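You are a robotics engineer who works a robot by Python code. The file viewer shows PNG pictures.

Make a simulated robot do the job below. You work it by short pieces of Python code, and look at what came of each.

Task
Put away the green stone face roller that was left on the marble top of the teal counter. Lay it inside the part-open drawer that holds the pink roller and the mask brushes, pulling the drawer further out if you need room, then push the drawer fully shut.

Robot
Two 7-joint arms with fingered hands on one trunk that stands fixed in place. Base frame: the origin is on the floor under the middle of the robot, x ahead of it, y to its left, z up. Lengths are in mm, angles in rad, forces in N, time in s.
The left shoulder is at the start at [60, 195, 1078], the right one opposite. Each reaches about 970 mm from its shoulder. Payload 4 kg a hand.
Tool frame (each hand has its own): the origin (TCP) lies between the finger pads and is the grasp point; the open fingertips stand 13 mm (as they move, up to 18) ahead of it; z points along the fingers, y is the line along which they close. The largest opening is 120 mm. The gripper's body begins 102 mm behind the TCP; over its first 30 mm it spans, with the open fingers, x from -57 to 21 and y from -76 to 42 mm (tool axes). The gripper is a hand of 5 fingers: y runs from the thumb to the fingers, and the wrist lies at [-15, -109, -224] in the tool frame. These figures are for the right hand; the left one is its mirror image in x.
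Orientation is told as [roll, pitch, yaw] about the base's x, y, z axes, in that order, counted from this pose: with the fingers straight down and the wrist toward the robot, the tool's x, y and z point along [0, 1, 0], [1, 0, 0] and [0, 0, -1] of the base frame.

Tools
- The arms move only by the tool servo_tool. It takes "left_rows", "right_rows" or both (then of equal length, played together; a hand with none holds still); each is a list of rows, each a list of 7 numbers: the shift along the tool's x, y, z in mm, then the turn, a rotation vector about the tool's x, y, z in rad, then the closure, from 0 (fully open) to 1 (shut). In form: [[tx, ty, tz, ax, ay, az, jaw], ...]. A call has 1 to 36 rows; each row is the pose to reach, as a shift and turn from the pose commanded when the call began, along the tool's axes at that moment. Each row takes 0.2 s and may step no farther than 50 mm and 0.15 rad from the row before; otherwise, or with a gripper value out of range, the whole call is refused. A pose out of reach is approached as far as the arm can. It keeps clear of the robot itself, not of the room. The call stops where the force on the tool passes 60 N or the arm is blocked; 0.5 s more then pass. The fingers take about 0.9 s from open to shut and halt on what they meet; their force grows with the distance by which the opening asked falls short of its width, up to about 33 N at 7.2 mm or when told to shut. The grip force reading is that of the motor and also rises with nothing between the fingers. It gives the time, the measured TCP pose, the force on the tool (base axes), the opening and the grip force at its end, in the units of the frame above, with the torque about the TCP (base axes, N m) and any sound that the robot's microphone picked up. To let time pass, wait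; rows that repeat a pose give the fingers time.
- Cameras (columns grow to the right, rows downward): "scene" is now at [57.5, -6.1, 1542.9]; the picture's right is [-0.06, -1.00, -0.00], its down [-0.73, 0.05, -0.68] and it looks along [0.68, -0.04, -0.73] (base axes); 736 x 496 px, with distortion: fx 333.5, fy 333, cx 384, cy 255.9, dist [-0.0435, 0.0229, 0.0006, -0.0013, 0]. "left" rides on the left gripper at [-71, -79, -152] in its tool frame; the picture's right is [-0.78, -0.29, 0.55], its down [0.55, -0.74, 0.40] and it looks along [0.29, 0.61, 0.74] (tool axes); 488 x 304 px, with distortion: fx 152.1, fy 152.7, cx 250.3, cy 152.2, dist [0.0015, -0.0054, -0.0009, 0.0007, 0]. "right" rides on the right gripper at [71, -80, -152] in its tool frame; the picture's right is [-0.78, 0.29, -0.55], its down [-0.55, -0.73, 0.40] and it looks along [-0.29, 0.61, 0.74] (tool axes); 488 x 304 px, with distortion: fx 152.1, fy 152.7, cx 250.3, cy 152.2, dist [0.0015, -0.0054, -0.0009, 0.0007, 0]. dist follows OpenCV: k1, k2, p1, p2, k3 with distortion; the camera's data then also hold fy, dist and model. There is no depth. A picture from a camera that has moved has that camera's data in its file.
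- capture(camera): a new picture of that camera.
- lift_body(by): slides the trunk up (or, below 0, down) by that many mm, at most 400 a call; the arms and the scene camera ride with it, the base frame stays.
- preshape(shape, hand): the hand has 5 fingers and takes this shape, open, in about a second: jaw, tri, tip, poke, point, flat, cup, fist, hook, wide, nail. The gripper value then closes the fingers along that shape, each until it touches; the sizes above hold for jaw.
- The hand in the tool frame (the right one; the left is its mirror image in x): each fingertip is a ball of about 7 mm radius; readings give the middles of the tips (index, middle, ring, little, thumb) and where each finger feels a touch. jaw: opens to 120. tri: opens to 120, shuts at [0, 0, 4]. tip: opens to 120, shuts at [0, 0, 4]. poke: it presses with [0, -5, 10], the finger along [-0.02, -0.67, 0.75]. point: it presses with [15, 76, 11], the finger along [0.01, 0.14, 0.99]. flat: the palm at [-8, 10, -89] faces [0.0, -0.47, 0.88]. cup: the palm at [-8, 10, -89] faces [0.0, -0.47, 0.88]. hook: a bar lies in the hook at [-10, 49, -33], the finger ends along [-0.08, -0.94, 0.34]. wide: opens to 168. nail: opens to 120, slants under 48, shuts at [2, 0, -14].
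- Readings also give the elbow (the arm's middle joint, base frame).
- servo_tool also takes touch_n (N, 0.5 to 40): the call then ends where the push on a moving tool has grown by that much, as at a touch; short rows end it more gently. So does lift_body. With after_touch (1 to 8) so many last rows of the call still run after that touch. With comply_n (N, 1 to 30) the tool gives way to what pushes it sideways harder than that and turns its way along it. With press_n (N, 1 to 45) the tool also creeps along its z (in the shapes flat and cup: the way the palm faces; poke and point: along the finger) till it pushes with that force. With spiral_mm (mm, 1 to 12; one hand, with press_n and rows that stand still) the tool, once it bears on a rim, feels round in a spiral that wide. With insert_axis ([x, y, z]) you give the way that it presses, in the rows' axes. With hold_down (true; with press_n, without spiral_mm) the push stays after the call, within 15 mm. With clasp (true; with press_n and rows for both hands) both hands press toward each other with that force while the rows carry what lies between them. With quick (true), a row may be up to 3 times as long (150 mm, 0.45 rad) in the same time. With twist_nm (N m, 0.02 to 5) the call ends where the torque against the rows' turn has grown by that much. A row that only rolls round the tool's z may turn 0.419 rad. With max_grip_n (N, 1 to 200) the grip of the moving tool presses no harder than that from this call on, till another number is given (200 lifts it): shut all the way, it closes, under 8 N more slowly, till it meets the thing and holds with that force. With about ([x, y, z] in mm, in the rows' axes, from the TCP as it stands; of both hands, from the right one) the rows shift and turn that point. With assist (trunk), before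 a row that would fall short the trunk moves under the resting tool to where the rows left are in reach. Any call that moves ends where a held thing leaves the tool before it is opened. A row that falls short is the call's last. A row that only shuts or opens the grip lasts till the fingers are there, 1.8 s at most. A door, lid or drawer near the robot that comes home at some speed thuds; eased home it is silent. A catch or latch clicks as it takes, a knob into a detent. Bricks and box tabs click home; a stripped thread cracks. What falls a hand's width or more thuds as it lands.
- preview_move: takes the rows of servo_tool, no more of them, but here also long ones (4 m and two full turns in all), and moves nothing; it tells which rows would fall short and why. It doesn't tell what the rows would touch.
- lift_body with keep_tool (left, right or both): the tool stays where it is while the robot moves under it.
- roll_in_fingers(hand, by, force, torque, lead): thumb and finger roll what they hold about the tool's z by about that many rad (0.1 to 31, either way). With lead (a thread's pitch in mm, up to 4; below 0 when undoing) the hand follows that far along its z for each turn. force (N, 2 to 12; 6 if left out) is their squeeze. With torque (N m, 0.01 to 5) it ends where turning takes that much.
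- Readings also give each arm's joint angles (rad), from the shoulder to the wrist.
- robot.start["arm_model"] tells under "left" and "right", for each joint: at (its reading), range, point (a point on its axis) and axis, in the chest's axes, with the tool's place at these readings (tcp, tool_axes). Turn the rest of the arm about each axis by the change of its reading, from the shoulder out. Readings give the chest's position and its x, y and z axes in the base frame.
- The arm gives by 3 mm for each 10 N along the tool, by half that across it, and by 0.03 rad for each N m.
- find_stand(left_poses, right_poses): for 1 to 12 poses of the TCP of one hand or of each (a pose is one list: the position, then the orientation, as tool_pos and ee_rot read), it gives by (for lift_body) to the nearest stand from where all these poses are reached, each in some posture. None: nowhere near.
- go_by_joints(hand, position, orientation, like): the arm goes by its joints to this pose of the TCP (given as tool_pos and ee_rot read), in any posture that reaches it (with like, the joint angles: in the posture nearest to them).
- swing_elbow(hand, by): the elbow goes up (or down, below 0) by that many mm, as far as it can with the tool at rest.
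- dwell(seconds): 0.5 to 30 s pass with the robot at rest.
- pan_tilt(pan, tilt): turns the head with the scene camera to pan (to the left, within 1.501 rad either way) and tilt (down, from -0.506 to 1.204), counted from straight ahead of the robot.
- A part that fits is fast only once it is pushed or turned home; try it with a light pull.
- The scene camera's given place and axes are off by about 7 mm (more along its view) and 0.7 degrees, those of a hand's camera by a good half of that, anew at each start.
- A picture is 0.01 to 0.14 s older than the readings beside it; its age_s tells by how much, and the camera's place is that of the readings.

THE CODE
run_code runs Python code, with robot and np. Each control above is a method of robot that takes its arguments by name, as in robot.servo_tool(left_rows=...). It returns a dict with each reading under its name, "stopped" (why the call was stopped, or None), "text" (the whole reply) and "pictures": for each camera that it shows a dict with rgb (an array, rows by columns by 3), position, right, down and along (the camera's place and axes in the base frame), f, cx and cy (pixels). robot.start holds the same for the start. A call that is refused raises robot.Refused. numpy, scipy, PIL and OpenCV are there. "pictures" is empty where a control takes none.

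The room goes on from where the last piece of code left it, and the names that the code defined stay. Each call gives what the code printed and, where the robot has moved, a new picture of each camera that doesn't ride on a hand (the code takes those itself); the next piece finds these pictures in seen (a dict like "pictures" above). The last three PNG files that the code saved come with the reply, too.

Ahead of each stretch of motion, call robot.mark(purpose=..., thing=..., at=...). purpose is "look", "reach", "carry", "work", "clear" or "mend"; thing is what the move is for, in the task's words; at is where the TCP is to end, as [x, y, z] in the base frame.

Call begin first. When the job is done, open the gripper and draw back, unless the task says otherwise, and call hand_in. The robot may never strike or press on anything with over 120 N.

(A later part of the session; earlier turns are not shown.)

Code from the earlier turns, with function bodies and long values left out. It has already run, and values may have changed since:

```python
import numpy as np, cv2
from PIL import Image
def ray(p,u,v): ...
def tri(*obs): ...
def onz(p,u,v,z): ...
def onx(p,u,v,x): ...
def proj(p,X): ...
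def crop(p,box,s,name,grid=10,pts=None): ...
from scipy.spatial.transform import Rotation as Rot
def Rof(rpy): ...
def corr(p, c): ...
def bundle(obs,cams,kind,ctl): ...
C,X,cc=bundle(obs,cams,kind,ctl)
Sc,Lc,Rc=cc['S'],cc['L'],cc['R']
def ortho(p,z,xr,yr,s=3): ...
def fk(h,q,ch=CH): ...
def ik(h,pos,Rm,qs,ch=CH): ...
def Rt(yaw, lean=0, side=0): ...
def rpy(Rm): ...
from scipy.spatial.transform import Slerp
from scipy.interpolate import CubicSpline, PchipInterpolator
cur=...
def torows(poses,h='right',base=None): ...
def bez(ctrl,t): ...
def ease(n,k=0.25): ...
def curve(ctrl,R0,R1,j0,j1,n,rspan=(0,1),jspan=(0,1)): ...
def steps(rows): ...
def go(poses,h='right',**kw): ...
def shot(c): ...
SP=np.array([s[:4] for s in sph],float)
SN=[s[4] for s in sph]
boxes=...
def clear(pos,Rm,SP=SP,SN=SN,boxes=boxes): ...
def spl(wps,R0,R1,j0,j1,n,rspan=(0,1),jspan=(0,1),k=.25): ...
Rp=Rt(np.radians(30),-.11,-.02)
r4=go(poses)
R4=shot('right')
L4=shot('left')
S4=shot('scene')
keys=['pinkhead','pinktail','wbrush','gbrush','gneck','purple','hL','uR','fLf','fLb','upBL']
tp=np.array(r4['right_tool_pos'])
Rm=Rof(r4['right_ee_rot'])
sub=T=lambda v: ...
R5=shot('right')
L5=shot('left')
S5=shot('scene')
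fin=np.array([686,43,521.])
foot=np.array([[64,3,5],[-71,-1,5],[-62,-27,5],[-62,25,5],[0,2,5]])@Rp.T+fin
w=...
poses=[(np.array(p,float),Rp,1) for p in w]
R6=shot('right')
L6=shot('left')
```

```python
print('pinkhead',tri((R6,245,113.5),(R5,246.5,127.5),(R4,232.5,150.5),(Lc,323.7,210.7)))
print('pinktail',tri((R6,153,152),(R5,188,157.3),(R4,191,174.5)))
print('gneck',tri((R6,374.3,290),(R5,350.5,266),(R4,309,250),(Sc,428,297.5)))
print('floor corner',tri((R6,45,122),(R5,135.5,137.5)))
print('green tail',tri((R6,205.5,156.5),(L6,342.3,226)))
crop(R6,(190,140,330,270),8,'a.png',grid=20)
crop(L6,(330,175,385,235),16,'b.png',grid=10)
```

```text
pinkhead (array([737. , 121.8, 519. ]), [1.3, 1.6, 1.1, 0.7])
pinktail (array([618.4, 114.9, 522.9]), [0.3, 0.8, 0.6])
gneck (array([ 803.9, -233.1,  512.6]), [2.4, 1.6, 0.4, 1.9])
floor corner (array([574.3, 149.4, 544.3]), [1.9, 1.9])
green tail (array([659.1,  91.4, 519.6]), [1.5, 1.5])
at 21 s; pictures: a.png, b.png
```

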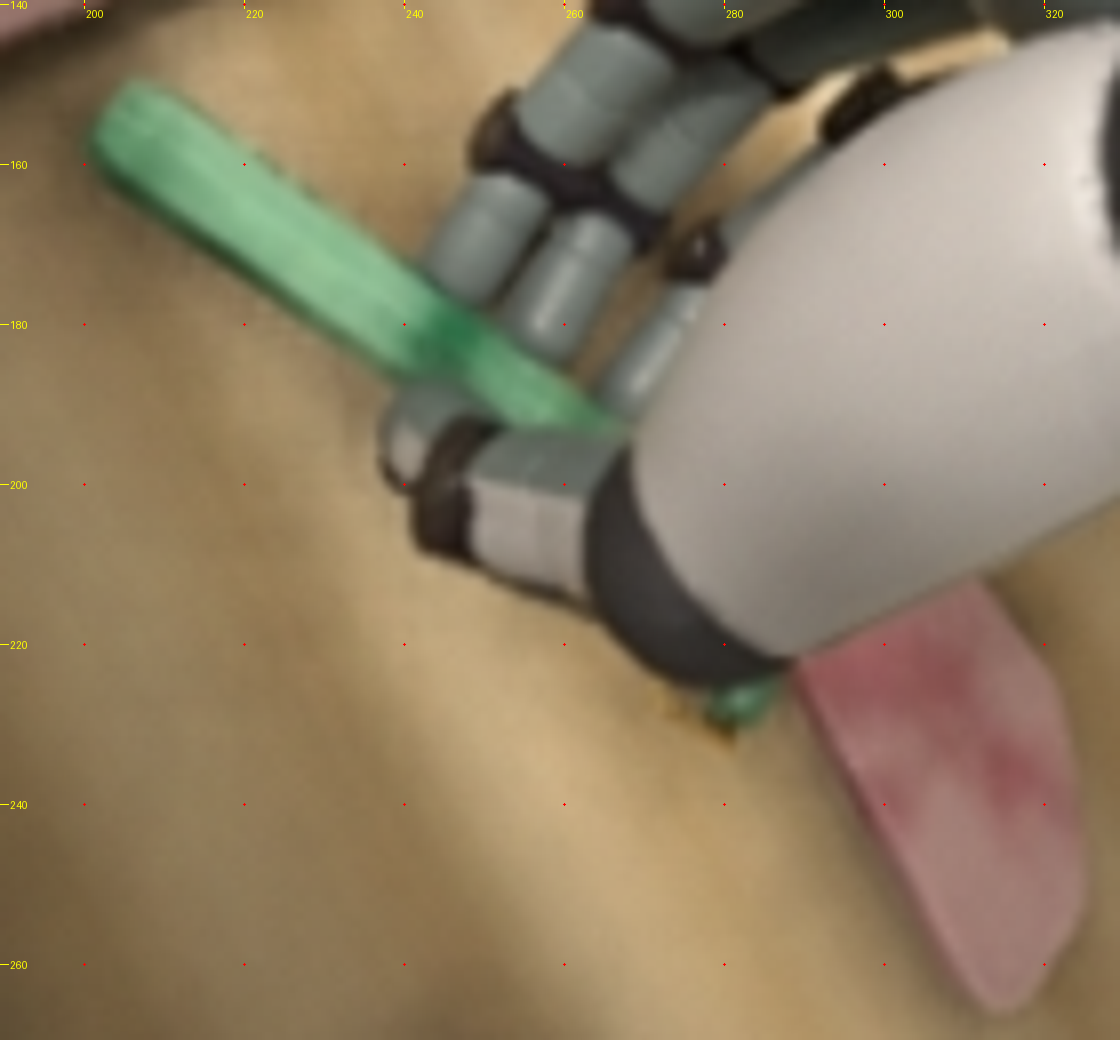

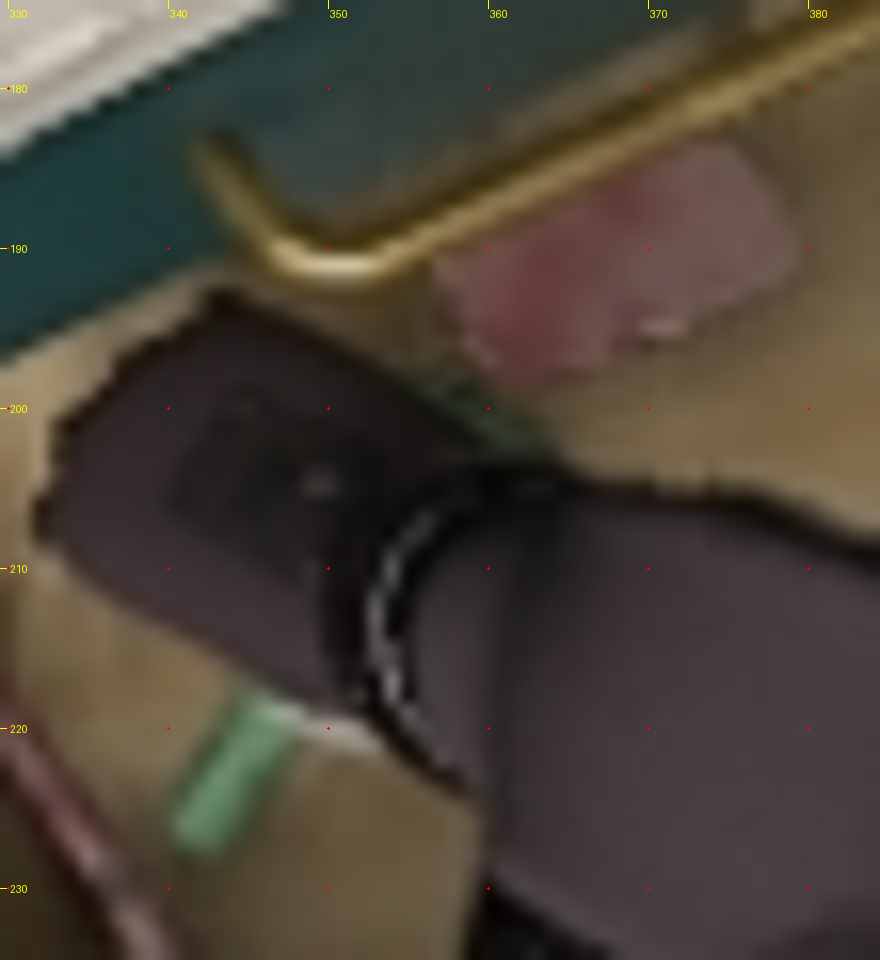

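```python
p0=cur['right'][0].copy();Rq=cur['right'][1]
robot.mark(purpose='clear',thing='green stone face roller',at=[622,66,710])
poses=[(p0+[0,0,0],Rq,.86),(p0+[0,0,.7],Rq,.80),(p0+[0,0,2],Rq,.74),(p0+[-.5,1,5],Rq,.73)]
r7=go(poses)
R7=shot('right');L7=shot('left')
crop(R7,(120,80,380,290),5,'a.png',grid=20)
crop(L7,(310,170,470,304),8,'b.png',grid=20)
```

```text
time: 23.0
left_tool_pos: [690.8, 112.0, 1124.7]
left_ee_rot: [0.0, 0.002, 0.0]
left_contact_force: [-0.4, 0.3, -0.5]
left_torque: [0.0, -0.01, -0.05]
left_opening: 119.6
left_grasp_force: 0.1
left_shape: jaw
left_fingertips: [[-6.0, 67.0, 4.8], [10.0, 66.9, 5.0], [28.0, 67.4, -0.4], [43.3, 68.8, -18.1], [0.6, -67.2, 2.1]]
left_joint angles: [-0.232, 0.438, 0.194, 1.569, -0.876, 0.796, 0.794]
left_elbow: [236.4, 250.7, 1380.0]
right_tool_pos: [686.1, 43.3, 522.1]
right_ee_rot: [-0.023, 0.108, 0.524]
right_contact_force: [-0.4, -0.4, 0.1]
right_torque: [0.02, 0.0, -0.02]
right_opening: 32.8
right_grasp_force: 0.1
right_shape: jaw
right_fingertips: [[5.9, 23.0, 5.6], [-11.3, 22.5, 4.2], [-27.5, 22.0, 1.6], [-42.3, 25.7, -15.5], [0.7, -24.9, 2.3]]
right_joint angles: [-0.368, 1.73, -0.265, 0.993, -0.342, 0.016, 0.187]
right_elbow: [381.1, -55.4, 1031.4]
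right joints allow a turn about the tool's z of: [1.222, -0.698]
trunk travel left (down, up): [-500.0, 90.0]
chest position: [1.7, 0.9, 1077.7]
chest axes: [[1.0, 0.0, -0.0026], [0.0, 1.0, -0.0006], [0.0026, 0.0006, 1.0]]
head pan, tilt: [-0.065, 0.824]
at 23 s; pictures: scene, a.png, b.png
```

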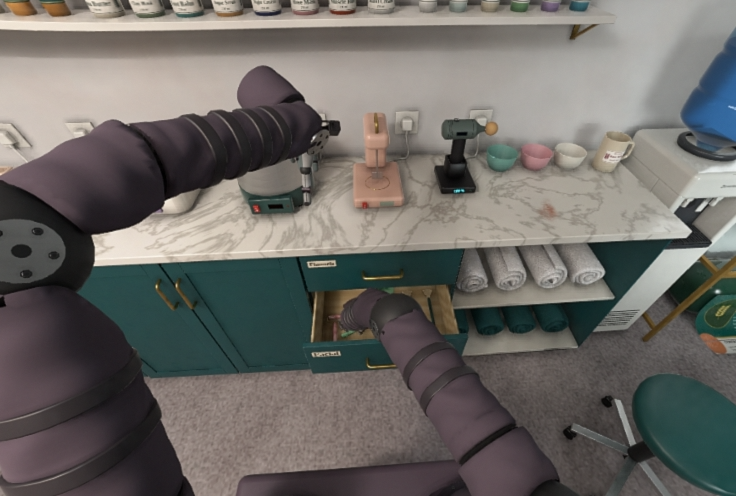

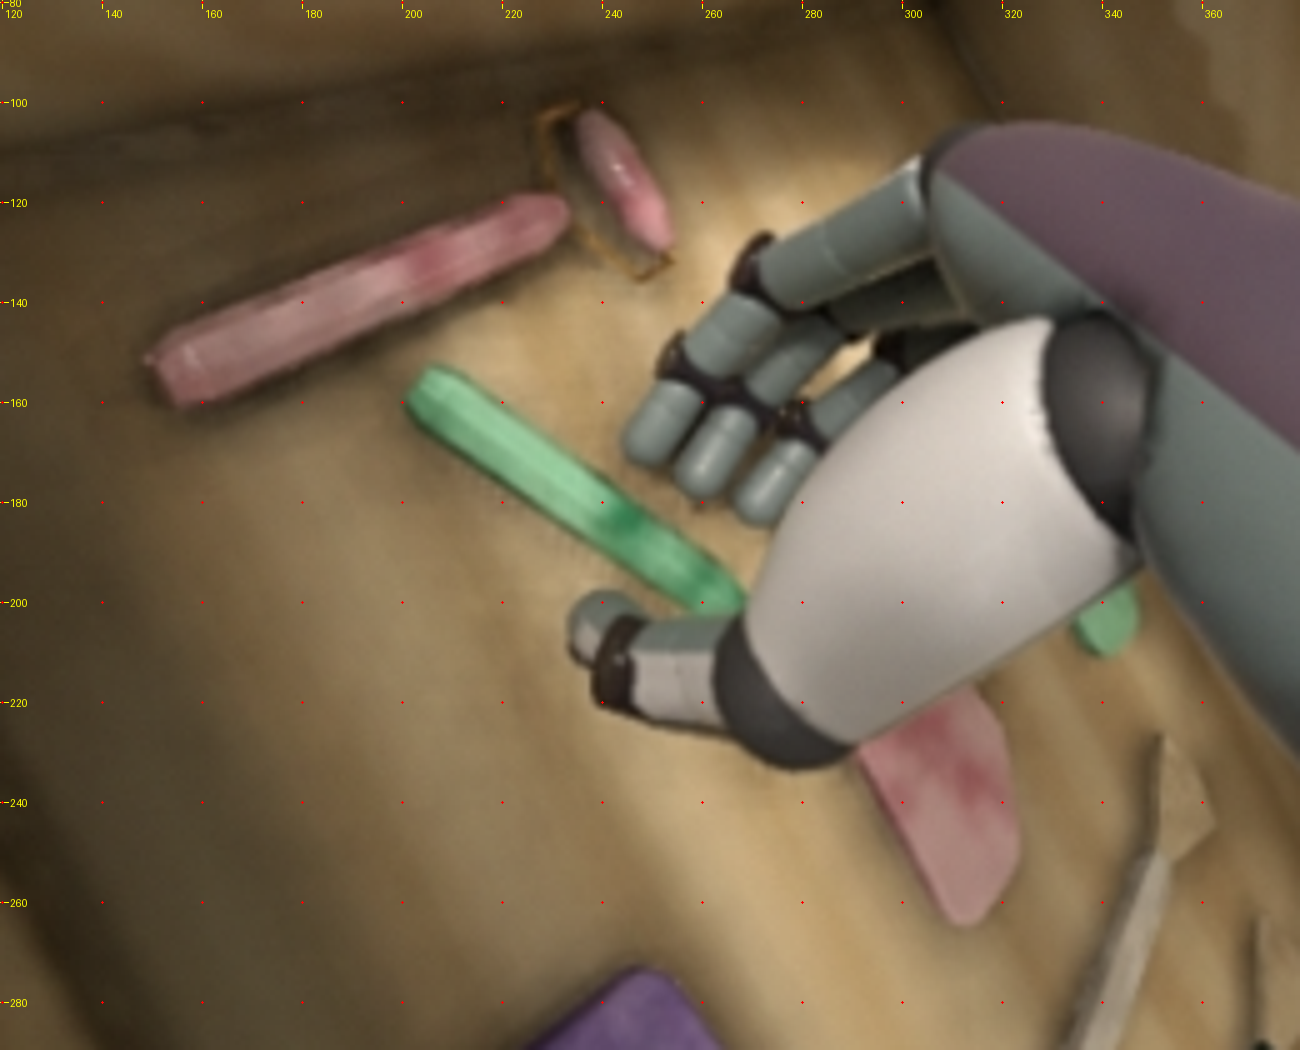

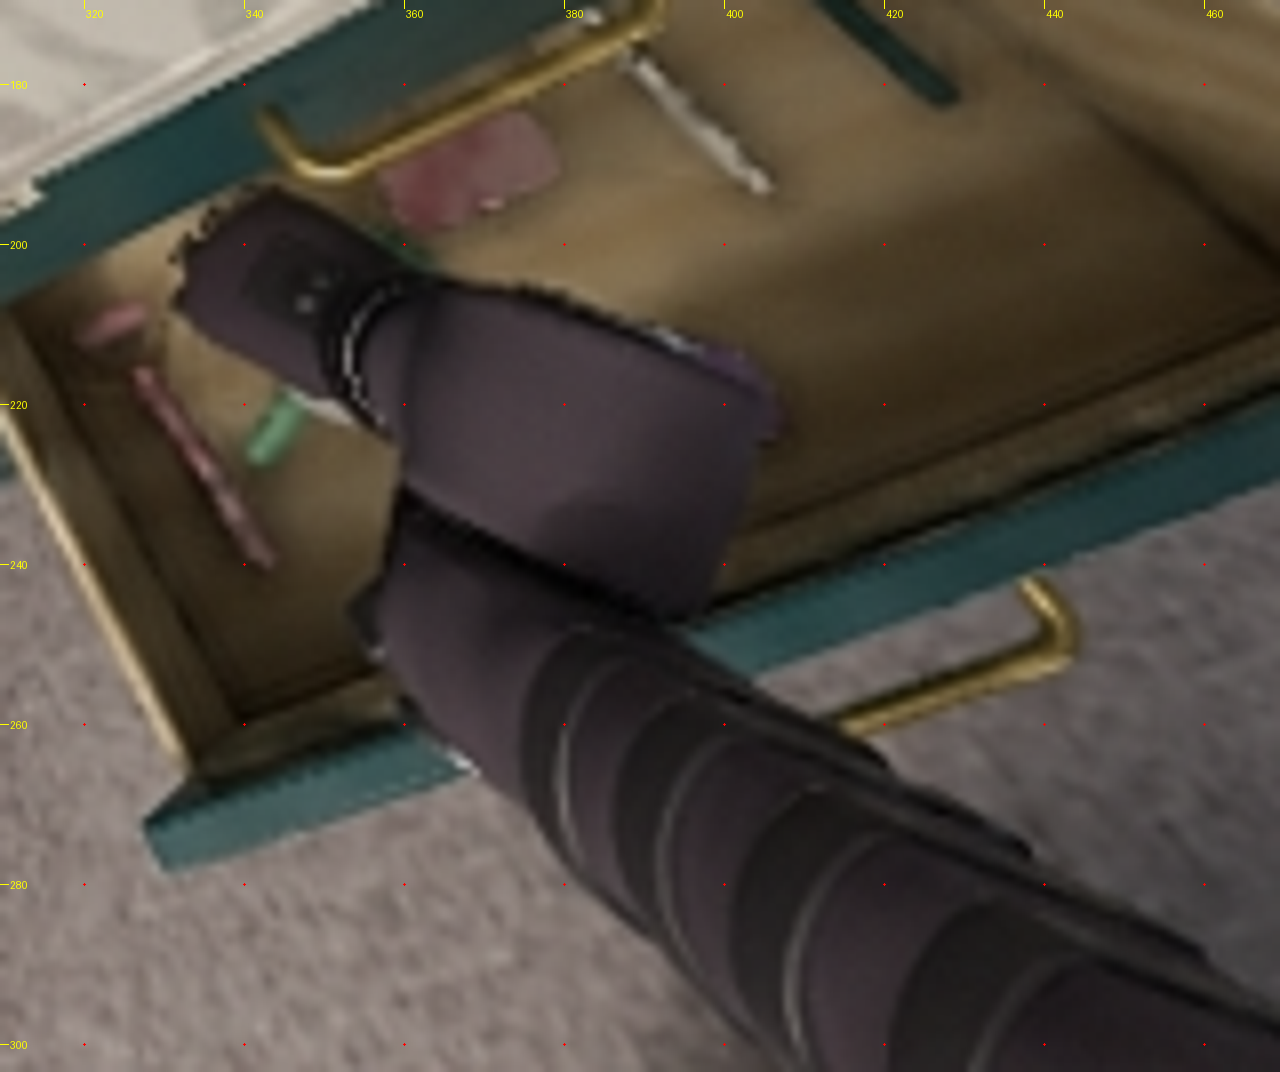

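```python
m=[i for i,n in enumerate(SN) if n!='roller'];SP2=SP[m].copy();SN2=[SN[i] for i in m]
for i,n in enumerate(SN2):
    if n in('tip','dip','pip'): SP2[i,1]+=4
boxes['lhandle']=((504,-114,567),(541,11,581));boxes['upper']=((739,-298,670),(1200,195,850))
Rpush=Rt(.1,np.radians(60),0)
p0=cur['right'][0].copy()
def path(wps,Rs,js,n,k=.2):
    wps=np.array(wps,float);t=np.r_[0,np.cumsum(np.linalg.norm(np.diff(wps,axis=0),axis=1))]
    rv=np.array([Rot.from_matrix(Rs[0].T@r).as_rotvec() for r in Rs])
    f=PchipInterpolator(t,np.c_[wps,rv*250,js]);pp=f(np.linspace(0,t[-1],600))
    s=np.r_[0,np.cumsum(np.linalg.norm(np.diff(pp[:,:6],axis=0),axis=1))];s/=s[-1]
    out=[]
    for u in ease(n,k):
        v=np.array([np.interp(u,s,pp[:,i]) for i in range(7)])
        out.append((v[:3],Rs[0]@Rot.from_rotvec(v[3:6]/250).as_matrix(),float(np.clip(v[6],0,1))))
    return out
sl=Slerp([0,1],Rot.from_matrix([Rq,Rpush]));SL=lambda a:sl(a).as_matrix()
wps=[p0,(680,49,532),(660,54,551),(646,57,590),(634,60,650),(600,35,708),(540,-10,712),(497,-42,670),(505,-50,626)]
Rs=[Rq,Rq,Rq,Rq,SL(.03),SL(.25),SL(.6),SL(.9),Rpush]
poses=path(wps,Rs,[.73,.73,.76,.9,1,1,1,1,1],24)
for p,Rm,j in poses:
    o=clear(p,Rm,SP2,SN2,boxes);k=min(o,key=lambda k:o[k][0]);print(p.round(),round(j,2),k,o[k])
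print(steps(torows(poses)))
push=[(np.array([x,-50,626.]),Rpush,1) for x in (560,620,680,735)]
print(robot.preview_move(right_rows=torows(poses+push))['text'])
```

```text
[686.  45. 524.] 0.73 upper (18, 'palm')
[681.  49. 531.] 0.73 upper (16, 'palm')
[669.  52. 542.] 0.74 upper (17, 'palm')
[656.  55. 558.] 0.78 upper (15, 'palm')
[648.  57. 584.] 0.88 upper (20, 'palm')
[642.  58. 612.] 0.95 fwall (24, 'th')
[637.  60. 639.] 0.99 upper (21, 'pip')
[629.  58. 664.] 1.0 uhandle (24, 'mcp')
[621.  52. 684.] 1.0 uhandle (31, 'pip')
[612.  44. 699.] 1.0 uhandle (25, 'pip')
[601.  35. 708.] 1.0 uhandle (37, 'pip')
[588.  26. 710.] 1.0 front (37, 'th')
[575.  16. 711.] 1.0 front (33, 'th')
[561.   6. 711.] 1.0 front (32, 'th')
[549.  -4. 712.] 1.0 front (32, 'th')
[536. -13. 712.] 1.0 front (32, 'th')
[523. -21. 706.] 1.0 front (32, 'th')
[511. -29. 696.] 1.0 front (33, 'th')
[501. -37. 683.] 1.0 front (31, 'tip')
[497. -43. 667.] 1.0 front (23, 'tip')
[498. -47. 651.] 1.0 front (18, 'tip')
[501. -49. 638.] 1.0 front (16, 'tip')
[503. -50. 630.] 1.0 front (14, 'tip')
[505. -50. 626.] 1.0 front (12, 'dip')
(np.float64(28.0), np.float64(0.094))
every row is in reach
right fingertips at the last pose, as now bent (base frame): [[749.0, -42.0, 644.0], [750.0, -59.0, 645.0], [749.0, -76.0, 646.0], [738.0, -91.0, 657.0], [725.0, -50.0, 605.0]]
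at 23 s; pictures: scene
```

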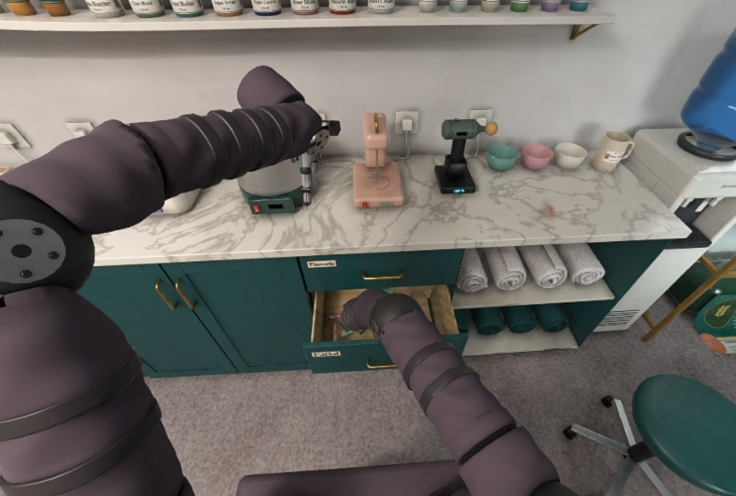

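```python
A=path([p0,(680,49,532),(660,54,551),(646,57,590),(634,60,650),(612,46,705)],[Rq,Rq,Rq,Rq,SL(.03),SL(.15)],[.73,.73,.76,.85,.9,.9],11)
B=path([(612,46,705),(590,25,713),(540,-10,712),(497,-42,670),(505,-50,626)],[SL(.15),SL(.3),SL(.6),SL(.9),Rpush],[.9,.95,1,1,1],14)
print(min(min(v[0] for v in clear(p,Rm,SP2,SN2,boxes).values()) for p,Rm,j in A),steps(torows(A)),steps(torows(B,base=A[-1][:2])))
robot.mark(purpose='clear',thing='green stone face roller',at=[612,46,705])
r8=go(A)
if not r8['stopped']:
    robot.mark(purpose='reach',thing='drawer',at=[505,-50,626])
    r9=go(B)
R9=shot('right');L9=shot('left');S9=shot('scene')
crop(R9,(0,0,488,304),3,'a.png',grid=20)
crop(L9,(290,130,488,304),6,'b.png',grid=20)
crop(S9,(280,220,480,410),6,'c.png',grid=20)
```

```text
15 (np.float64(23.8), np.float64(0.051)) (np.float64(21.5), np.float64(0.098))
time: 25.7
left_tool_pos: [690.9, 112.1, 1124.6]
left_ee_rot: [0.0, 0.002, 0.0]
left_contact_force: [-0.3, -0.3, 0.7]
left_torque: [-0.01, 0.04, -0.01]
left_opening: 119.6
left_grasp_force: 0.0
left_shape: jaw
left_fingertips: [[-6.0, 67.0, 4.8], [10.0, 66.9, 5.0], [28.0, 67.4, -0.4], [43.3, 68.8, -18.1], [0.6, -67.2, 2.1]]
left_joint angles: [-0.232, 0.44, 0.194, 1.567, -0.876, 0.798, 0.794]
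left_elbow: [238.9, 250.4, 1376.3]
right_tool_pos: [610.1, 46.3, 707.0]
right_ee_rot: [-0.049, -0.067, 0.472]
right_contact_force: [0.9, 0.8, -0.7]
right_torque: [-0.03, -0.04, 0.0]
right_opening: 11.0
right_grasp_force: 0.0
right_shape: jaw
right_fingertips: [[6.7, 12.8, 5.2], [-11.1, 13.8, 3.5], [-28.2, 14.3, 1.0], [-41.6, 16.6, -15.1], [-0.8, -14.3, 3.9]]
right_joint angles: [-0.791, 1.243, -0.457, 1.808, -0.003, -0.374, 0.143]
right_elbow: [314.6, -4.3, 1235.9]
right joints allow a turn about the tool's z of: [0.698, -0.698]
trunk travel left (down, up): [-500.0, 90.0]
chest position: [1.4, 1.0, 1077.7]
chest axes: [[1.0, 0.0, -0.0023], [0.0, 1.0, -0.0007], [0.0023, 0.0007, 1.0]]
head pan, tilt: [-0.065, 0.824]
time: 29.0
left_tool_pos: [690.8, 112.0, 1124.6]
left_ee_rot: [0.0, 0.002, 0.0]
left_contact_force: [-0.7, 1.1, -0.5]
left_torque: [0.03, 0.0, -0.02]
left_opening: 119.6
left_grasp_force: 0.0
left_shape: jaw
left_fingertips: [[-6.0, 67.0, 4.8], [10.0, 66.9, 5.0], [28.0, 67.4, -0.4], [43.3, 68.8, -18.1], [0.6, -67.2, 2.1]]
left_joint angles: [-0.232, 0.442, 0.194, 1.567, -0.876, 0.798, 0.794]
left_elbow: [238.9, 250.4, 1376.3]
right_tool_pos: [504.0, -49.8, 626.6]
right_ee_rot: [0.002, -1.041, 0.106]
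right_contact_force: [-0.7, -0.1, 0.9]
right_torque: [0.01, -0.01, 0.01]
right_opening: 0.1
right_grasp_force: 14.6
right_shape: jaw
right_fingertips: [[6.3, 4.6, 5.3], [-11.4, 1.7, 4.3], [-28.2, 3.9, 1.1], [-42.1, 6.5, -15.4], [0.5, -2.5, 2.4]]
right_joint angles: [-0.644, 1.974, -0.291, 1.738, 0.677, -1.963, 0.225]
right_elbow: [313.4, 28.4, 978.5]
right joints allow a turn about the tool's z of: [5.236, -2.094]
trunk travel left (down, up): [-500.0, 90.0]
chest position: [1.0, 0.9, 1077.6]
chest axes: [[1.0, 0.0, -0.002], [0.0, 1.0, -0.0006], [0.002, 0.0006, 1.0]]
head pan, tilt: [-0.065, 0.824]
at 29 s; pictures: scene, a.png, b.png, c.png
```

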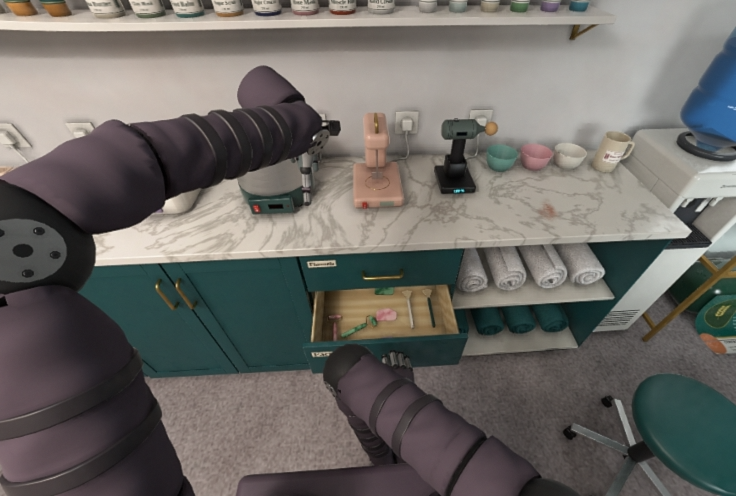

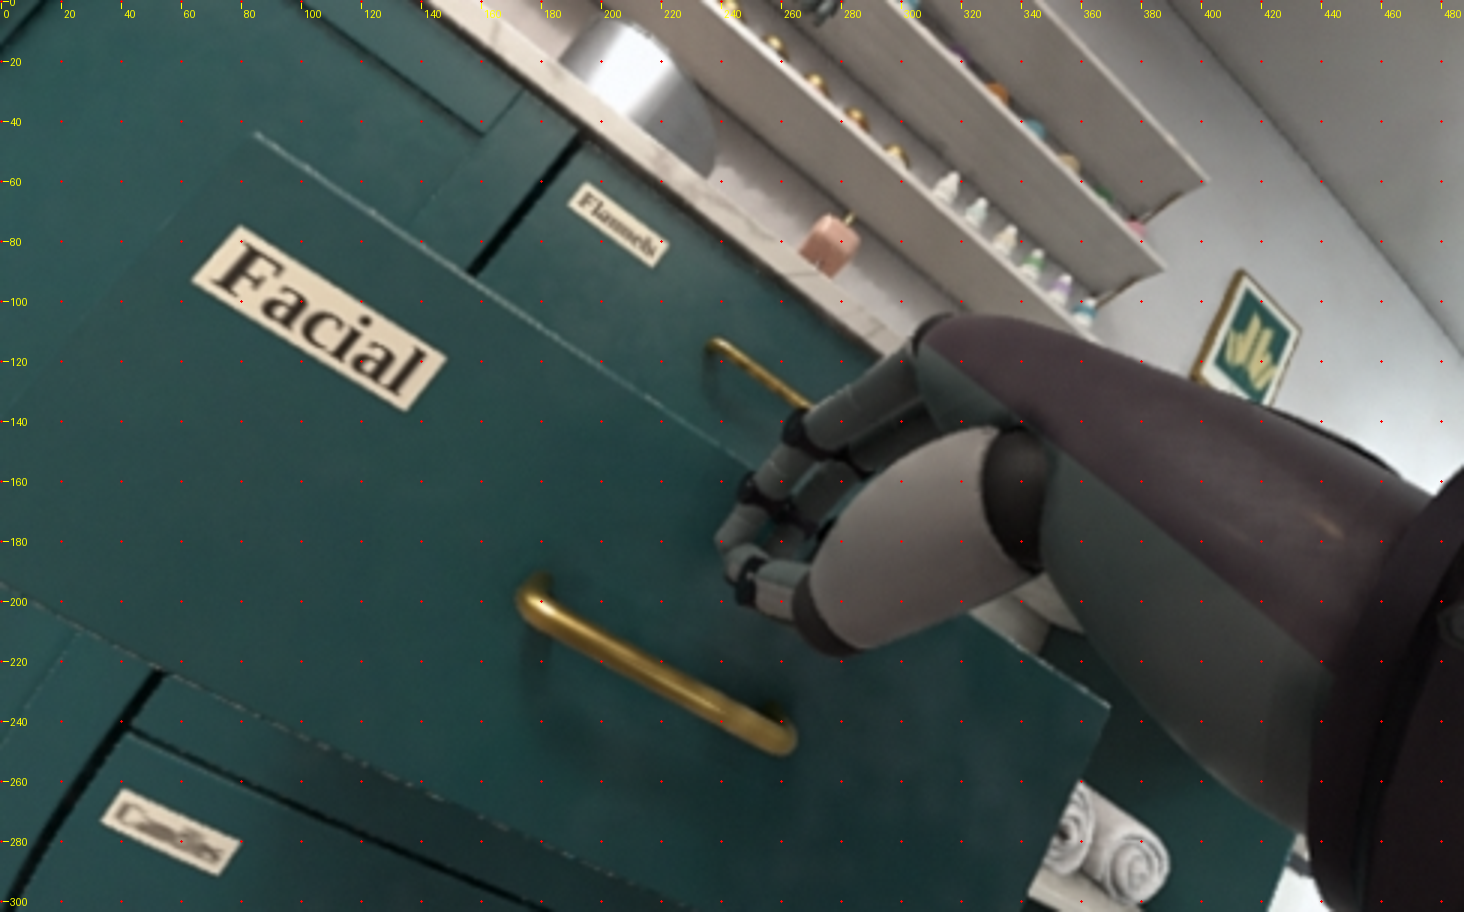

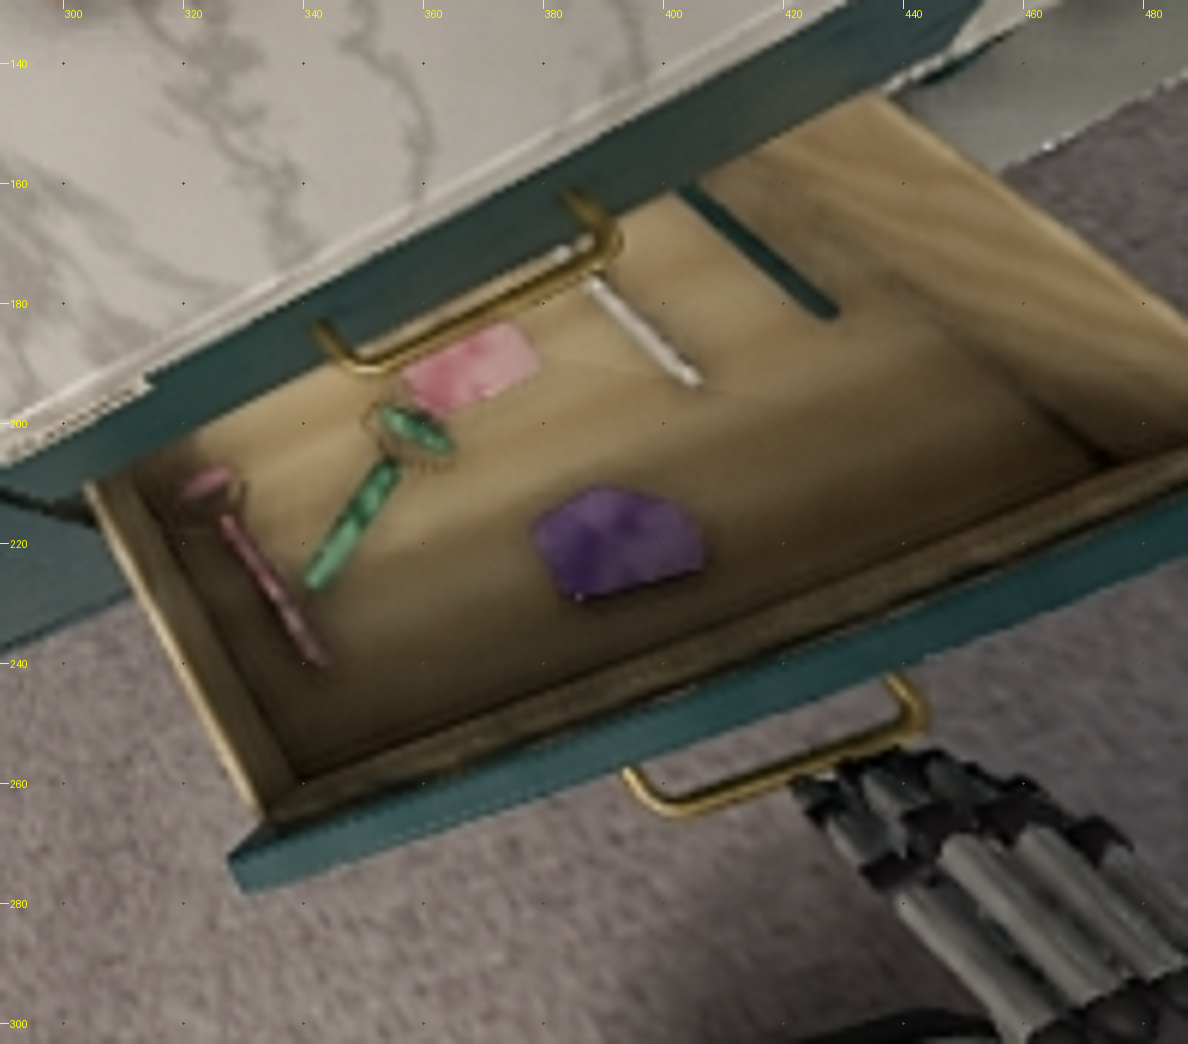

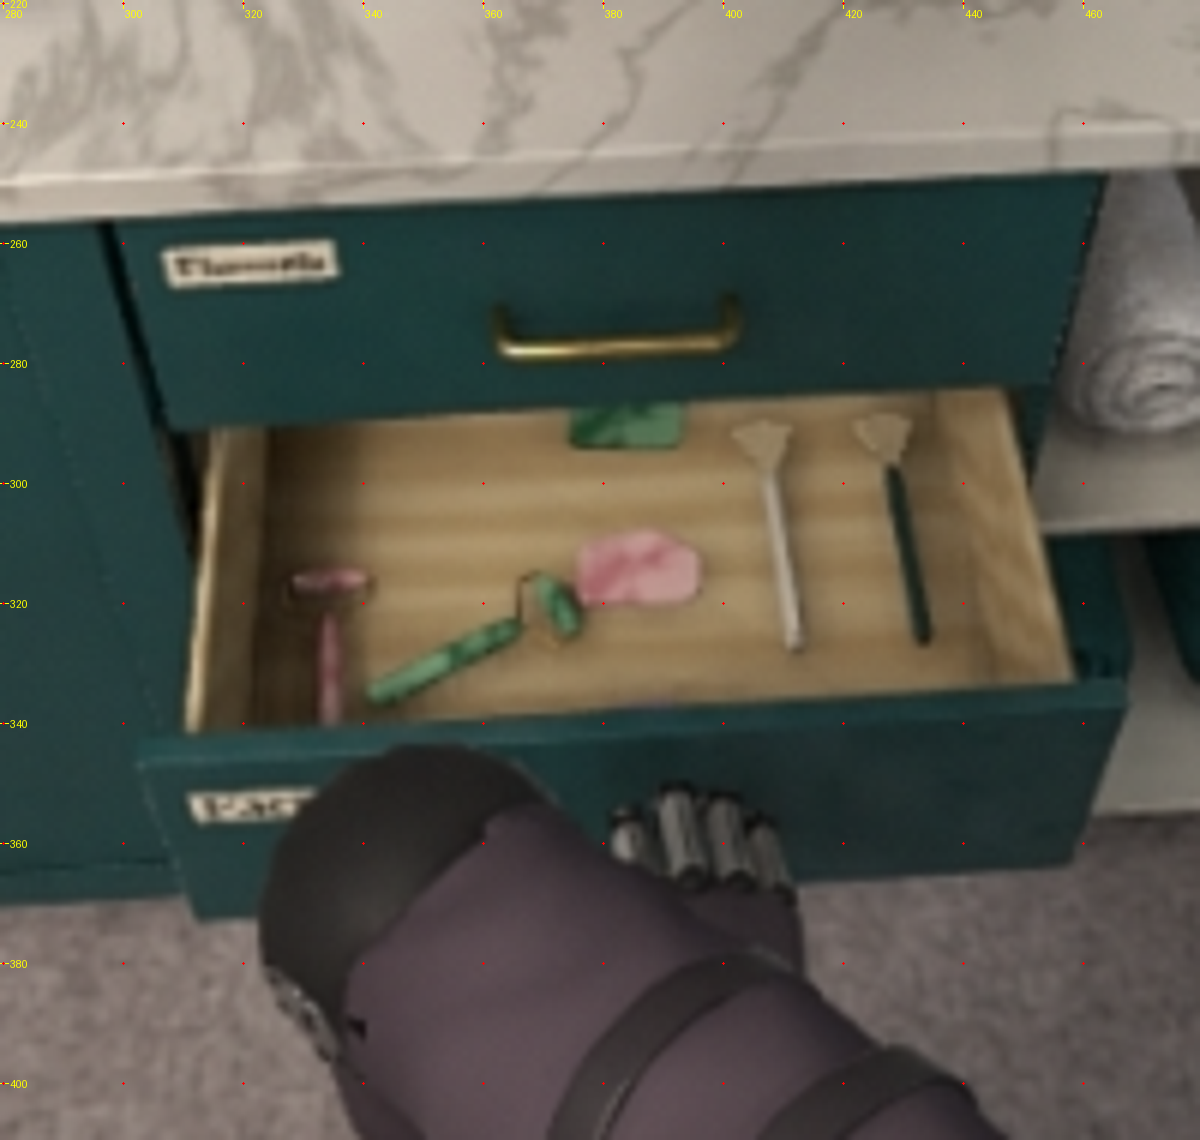

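```python
xs=[511,517,522,527,533,541,552,565,579,593,607,621,635,649,662,674,684,692,698]
poses=[(np.array([x,-50,626.]),Rpush,1) for x in xs]
robot.mark(purpose='work',thing='drawer',at=[726,-50,626])
r10=go(poses)
R10=shot('right');L10=shot('left');S10=shot('scene')
crop(R10,(0,0,488,304),3,'a.png',grid=20)
crop(L10,(290,130,488,304),6,'b.png',grid=20)
```

```text
time: 33.3
left_tool_pos: [690.8, 111.9, 1124.7]
left_ee_rot: [0.0, 0.002, 0.0]
left_contact_force: [-0.3, 0.1, 0.5]
left_torque: [-0.02, 0.03, 0.02]
left_opening: 119.6
left_grasp_force: 0.1
left_shape: jaw
left_fingertips: [[-6.0, 67.0, 4.8], [10.0, 66.9, 5.0], [28.0, 67.4, -0.4], [43.3, 68.8, -18.1], [0.6, -67.2, 2.1]]
left_joint angles: [-0.232, 0.44, 0.192, 1.571, -0.878, 0.794, 0.796]
left_elbow: [236.1, 251.9, 1381.8]
right_tool_pos: [696.2, -49.8, 627.8]
right_ee_rot: [0.0, -1.041, 0.106]
right_contact_force: [-2.4, 0.0, 0.5]
right_torque: [-0.02, -0.04, -0.01]
right_opening: 0.1
right_grasp_force: 13.6
right_shape: jaw
right_fingertips: [[6.3, 4.6, 5.3], [-11.3, 0.4, 2.9], [-28.2, 3.9, 1.1], [-42.1, 6.5, -15.4], [0.5, -2.5, 2.4]]
right_touch: [-, [-12.6, 26.3, 1.0], -, -, -]
right_joint angles: [-0.483, 1.913, -0.485, 1.307, 0.499, -1.527, 0.105]
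right_elbow: [348.1, -16.0, 981.4]
right joints allow a turn about the tool's z of: [4.712, -4.189]
trunk travel left (down, up): [-500.0, 90.0]
chest position: [3.0, 0.8, 1077.9]
chest axes: [[1.0, 0.0, -0.0022], [0.0, 1.0, -0.0006], [0.0022, 0.0006, 1.0]]
head pan, tilt: [-0.065, 0.824]
at 33 s; pictures: scene, a.png, b.png
```

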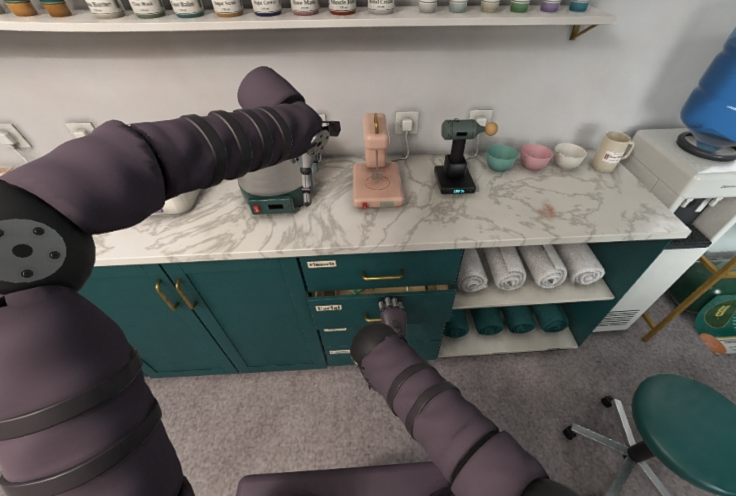

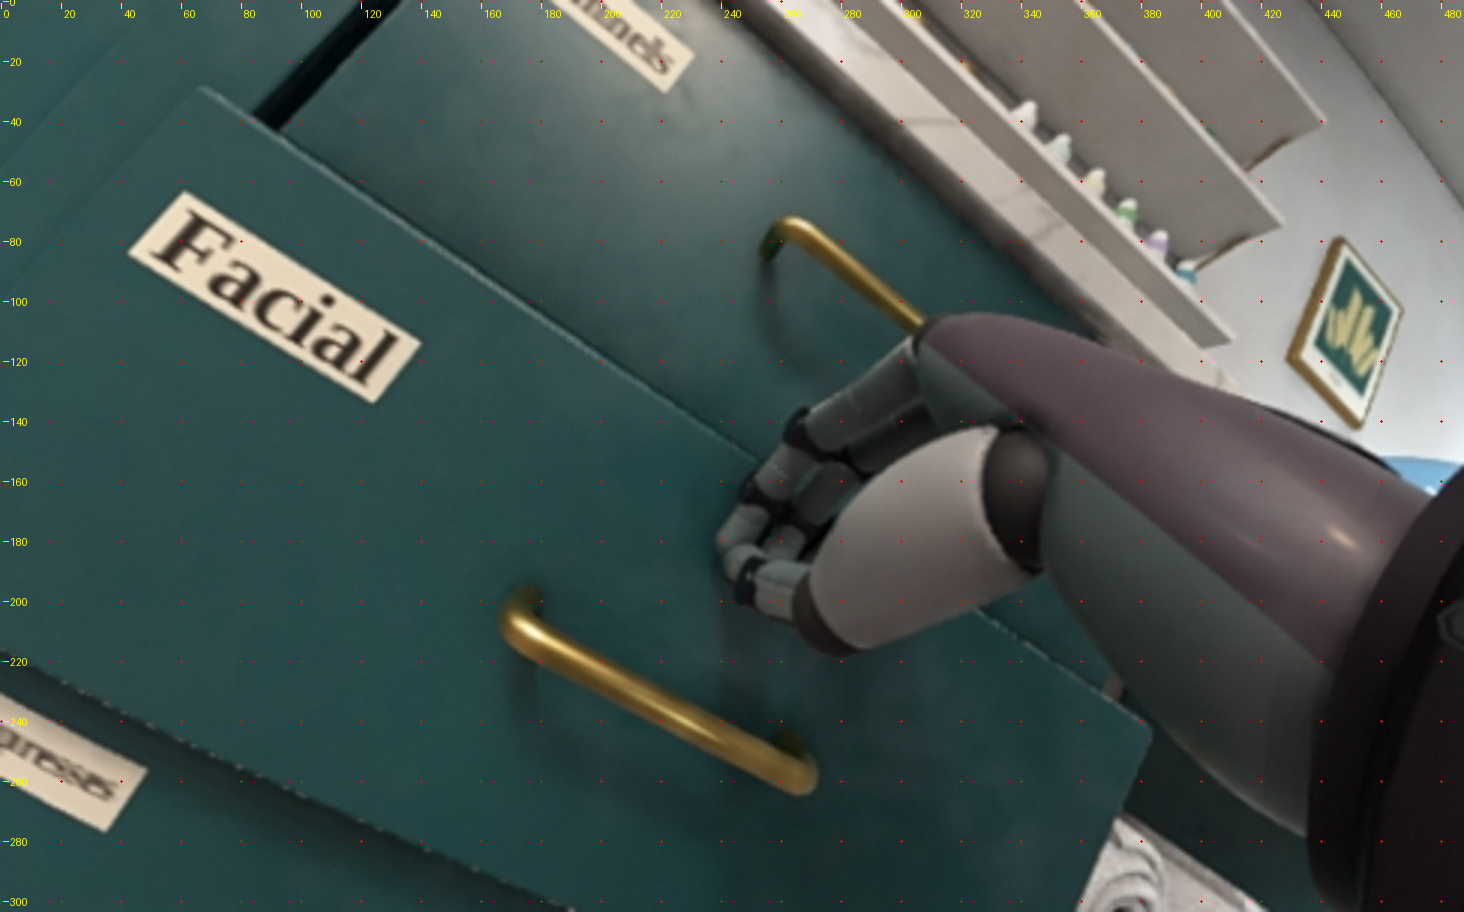

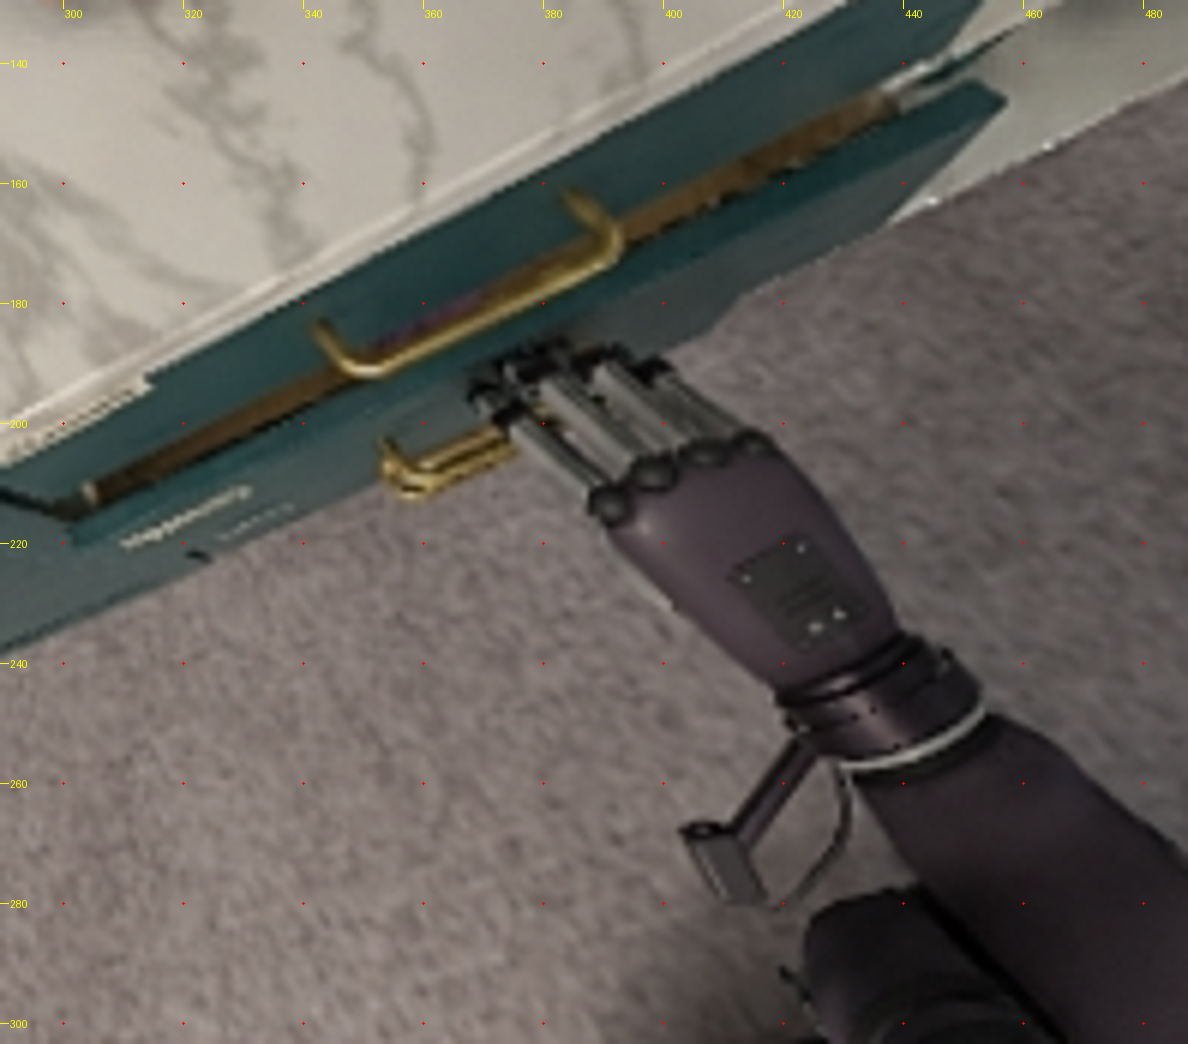

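```python
xs=[702,707,712,716,719.5,722.5,725,727.5,730,732.5,735,737]
poses=[(np.array([x,-50,626.]),Rpush,1) for x in xs]
r11=go(poses,touch_n=11)
R11=shot('right');L11=shot('left');S11=shot('scene')
crop(R11,(0,0,488,304),3,'a.png',grid=20)
crop(L11,(290,130,488,304),6,'b.png',grid=20)
crop(S11,(280,220,480,410),6,'c.png',grid=20)
```

```text
time: 36.4
left_tool_pos: [691.2, 111.9, 1124.6]
left_ee_rot: [0.0, 0.002, 0.0]
left_contact_force: [1.1, 0.3, 0.5]
left_torque: [-0.02, 0.01, -0.01]
left_opening: 119.6
left_grasp_force: 0.1
left_shape: jaw
left_fingertips: [[-6.0, 67.0, 4.8], [10.0, 66.9, 5.0], [28.0, 67.4, -0.4], [43.3, 68.8, -18.1], [0.6, -67.2, 2.1]]
left_joint angles: [-0.232, 0.442, 0.192, 1.567, -0.878, 0.796, 0.794]
left_elbow: [236.1, 251.9, 1381.8]
right_tool_pos: [728.1, -49.1, 627.6]
right_ee_rot: [-0.002, -1.049, 0.106]
right_contact_force: [-4.9, -0.3, 0.1]
right_torque: [0.05, -0.06, -0.07]
right_opening: 0.1
right_grasp_force: 13.5
right_shape: jaw
right_fingertips: [[6.3, 4.6, 5.3], [-10.8, -0.1, 1.7], [-28.2, 3.9, 1.1], [-42.1, 6.5, -15.4], [-0.4, -2.9, 3.5]]
right_touch: [-, [-13.9, 25.0, 0.5], -, -, -]
right_joint angles: [-0.44, 1.92, -0.497, 1.196, 0.471, -1.452, 0.07]
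right_elbow: [354.6, -28.8, 976.8]
right joints allow a turn about the tool's z of: [4.712, -4.189]
trunk travel left (down, up): [-501.0, 89.0]
chest position: [3.0, 0.8, 1077.8]
chest axes: [[1.0, 0.0, -0.0021], [0.0, 1.0, -0.0005], [0.0021, 0.0005, 1.0]]
head pan, tilt: [-0.065, 0.824]
heard: thud
stopped in row 12 (right hand): the force on the tool changed by as much as was asked; the commanded pose now lies on the row's line, as far along as the tool got
at 36 s; pictures: scene, a.png, b.png, c.png
```

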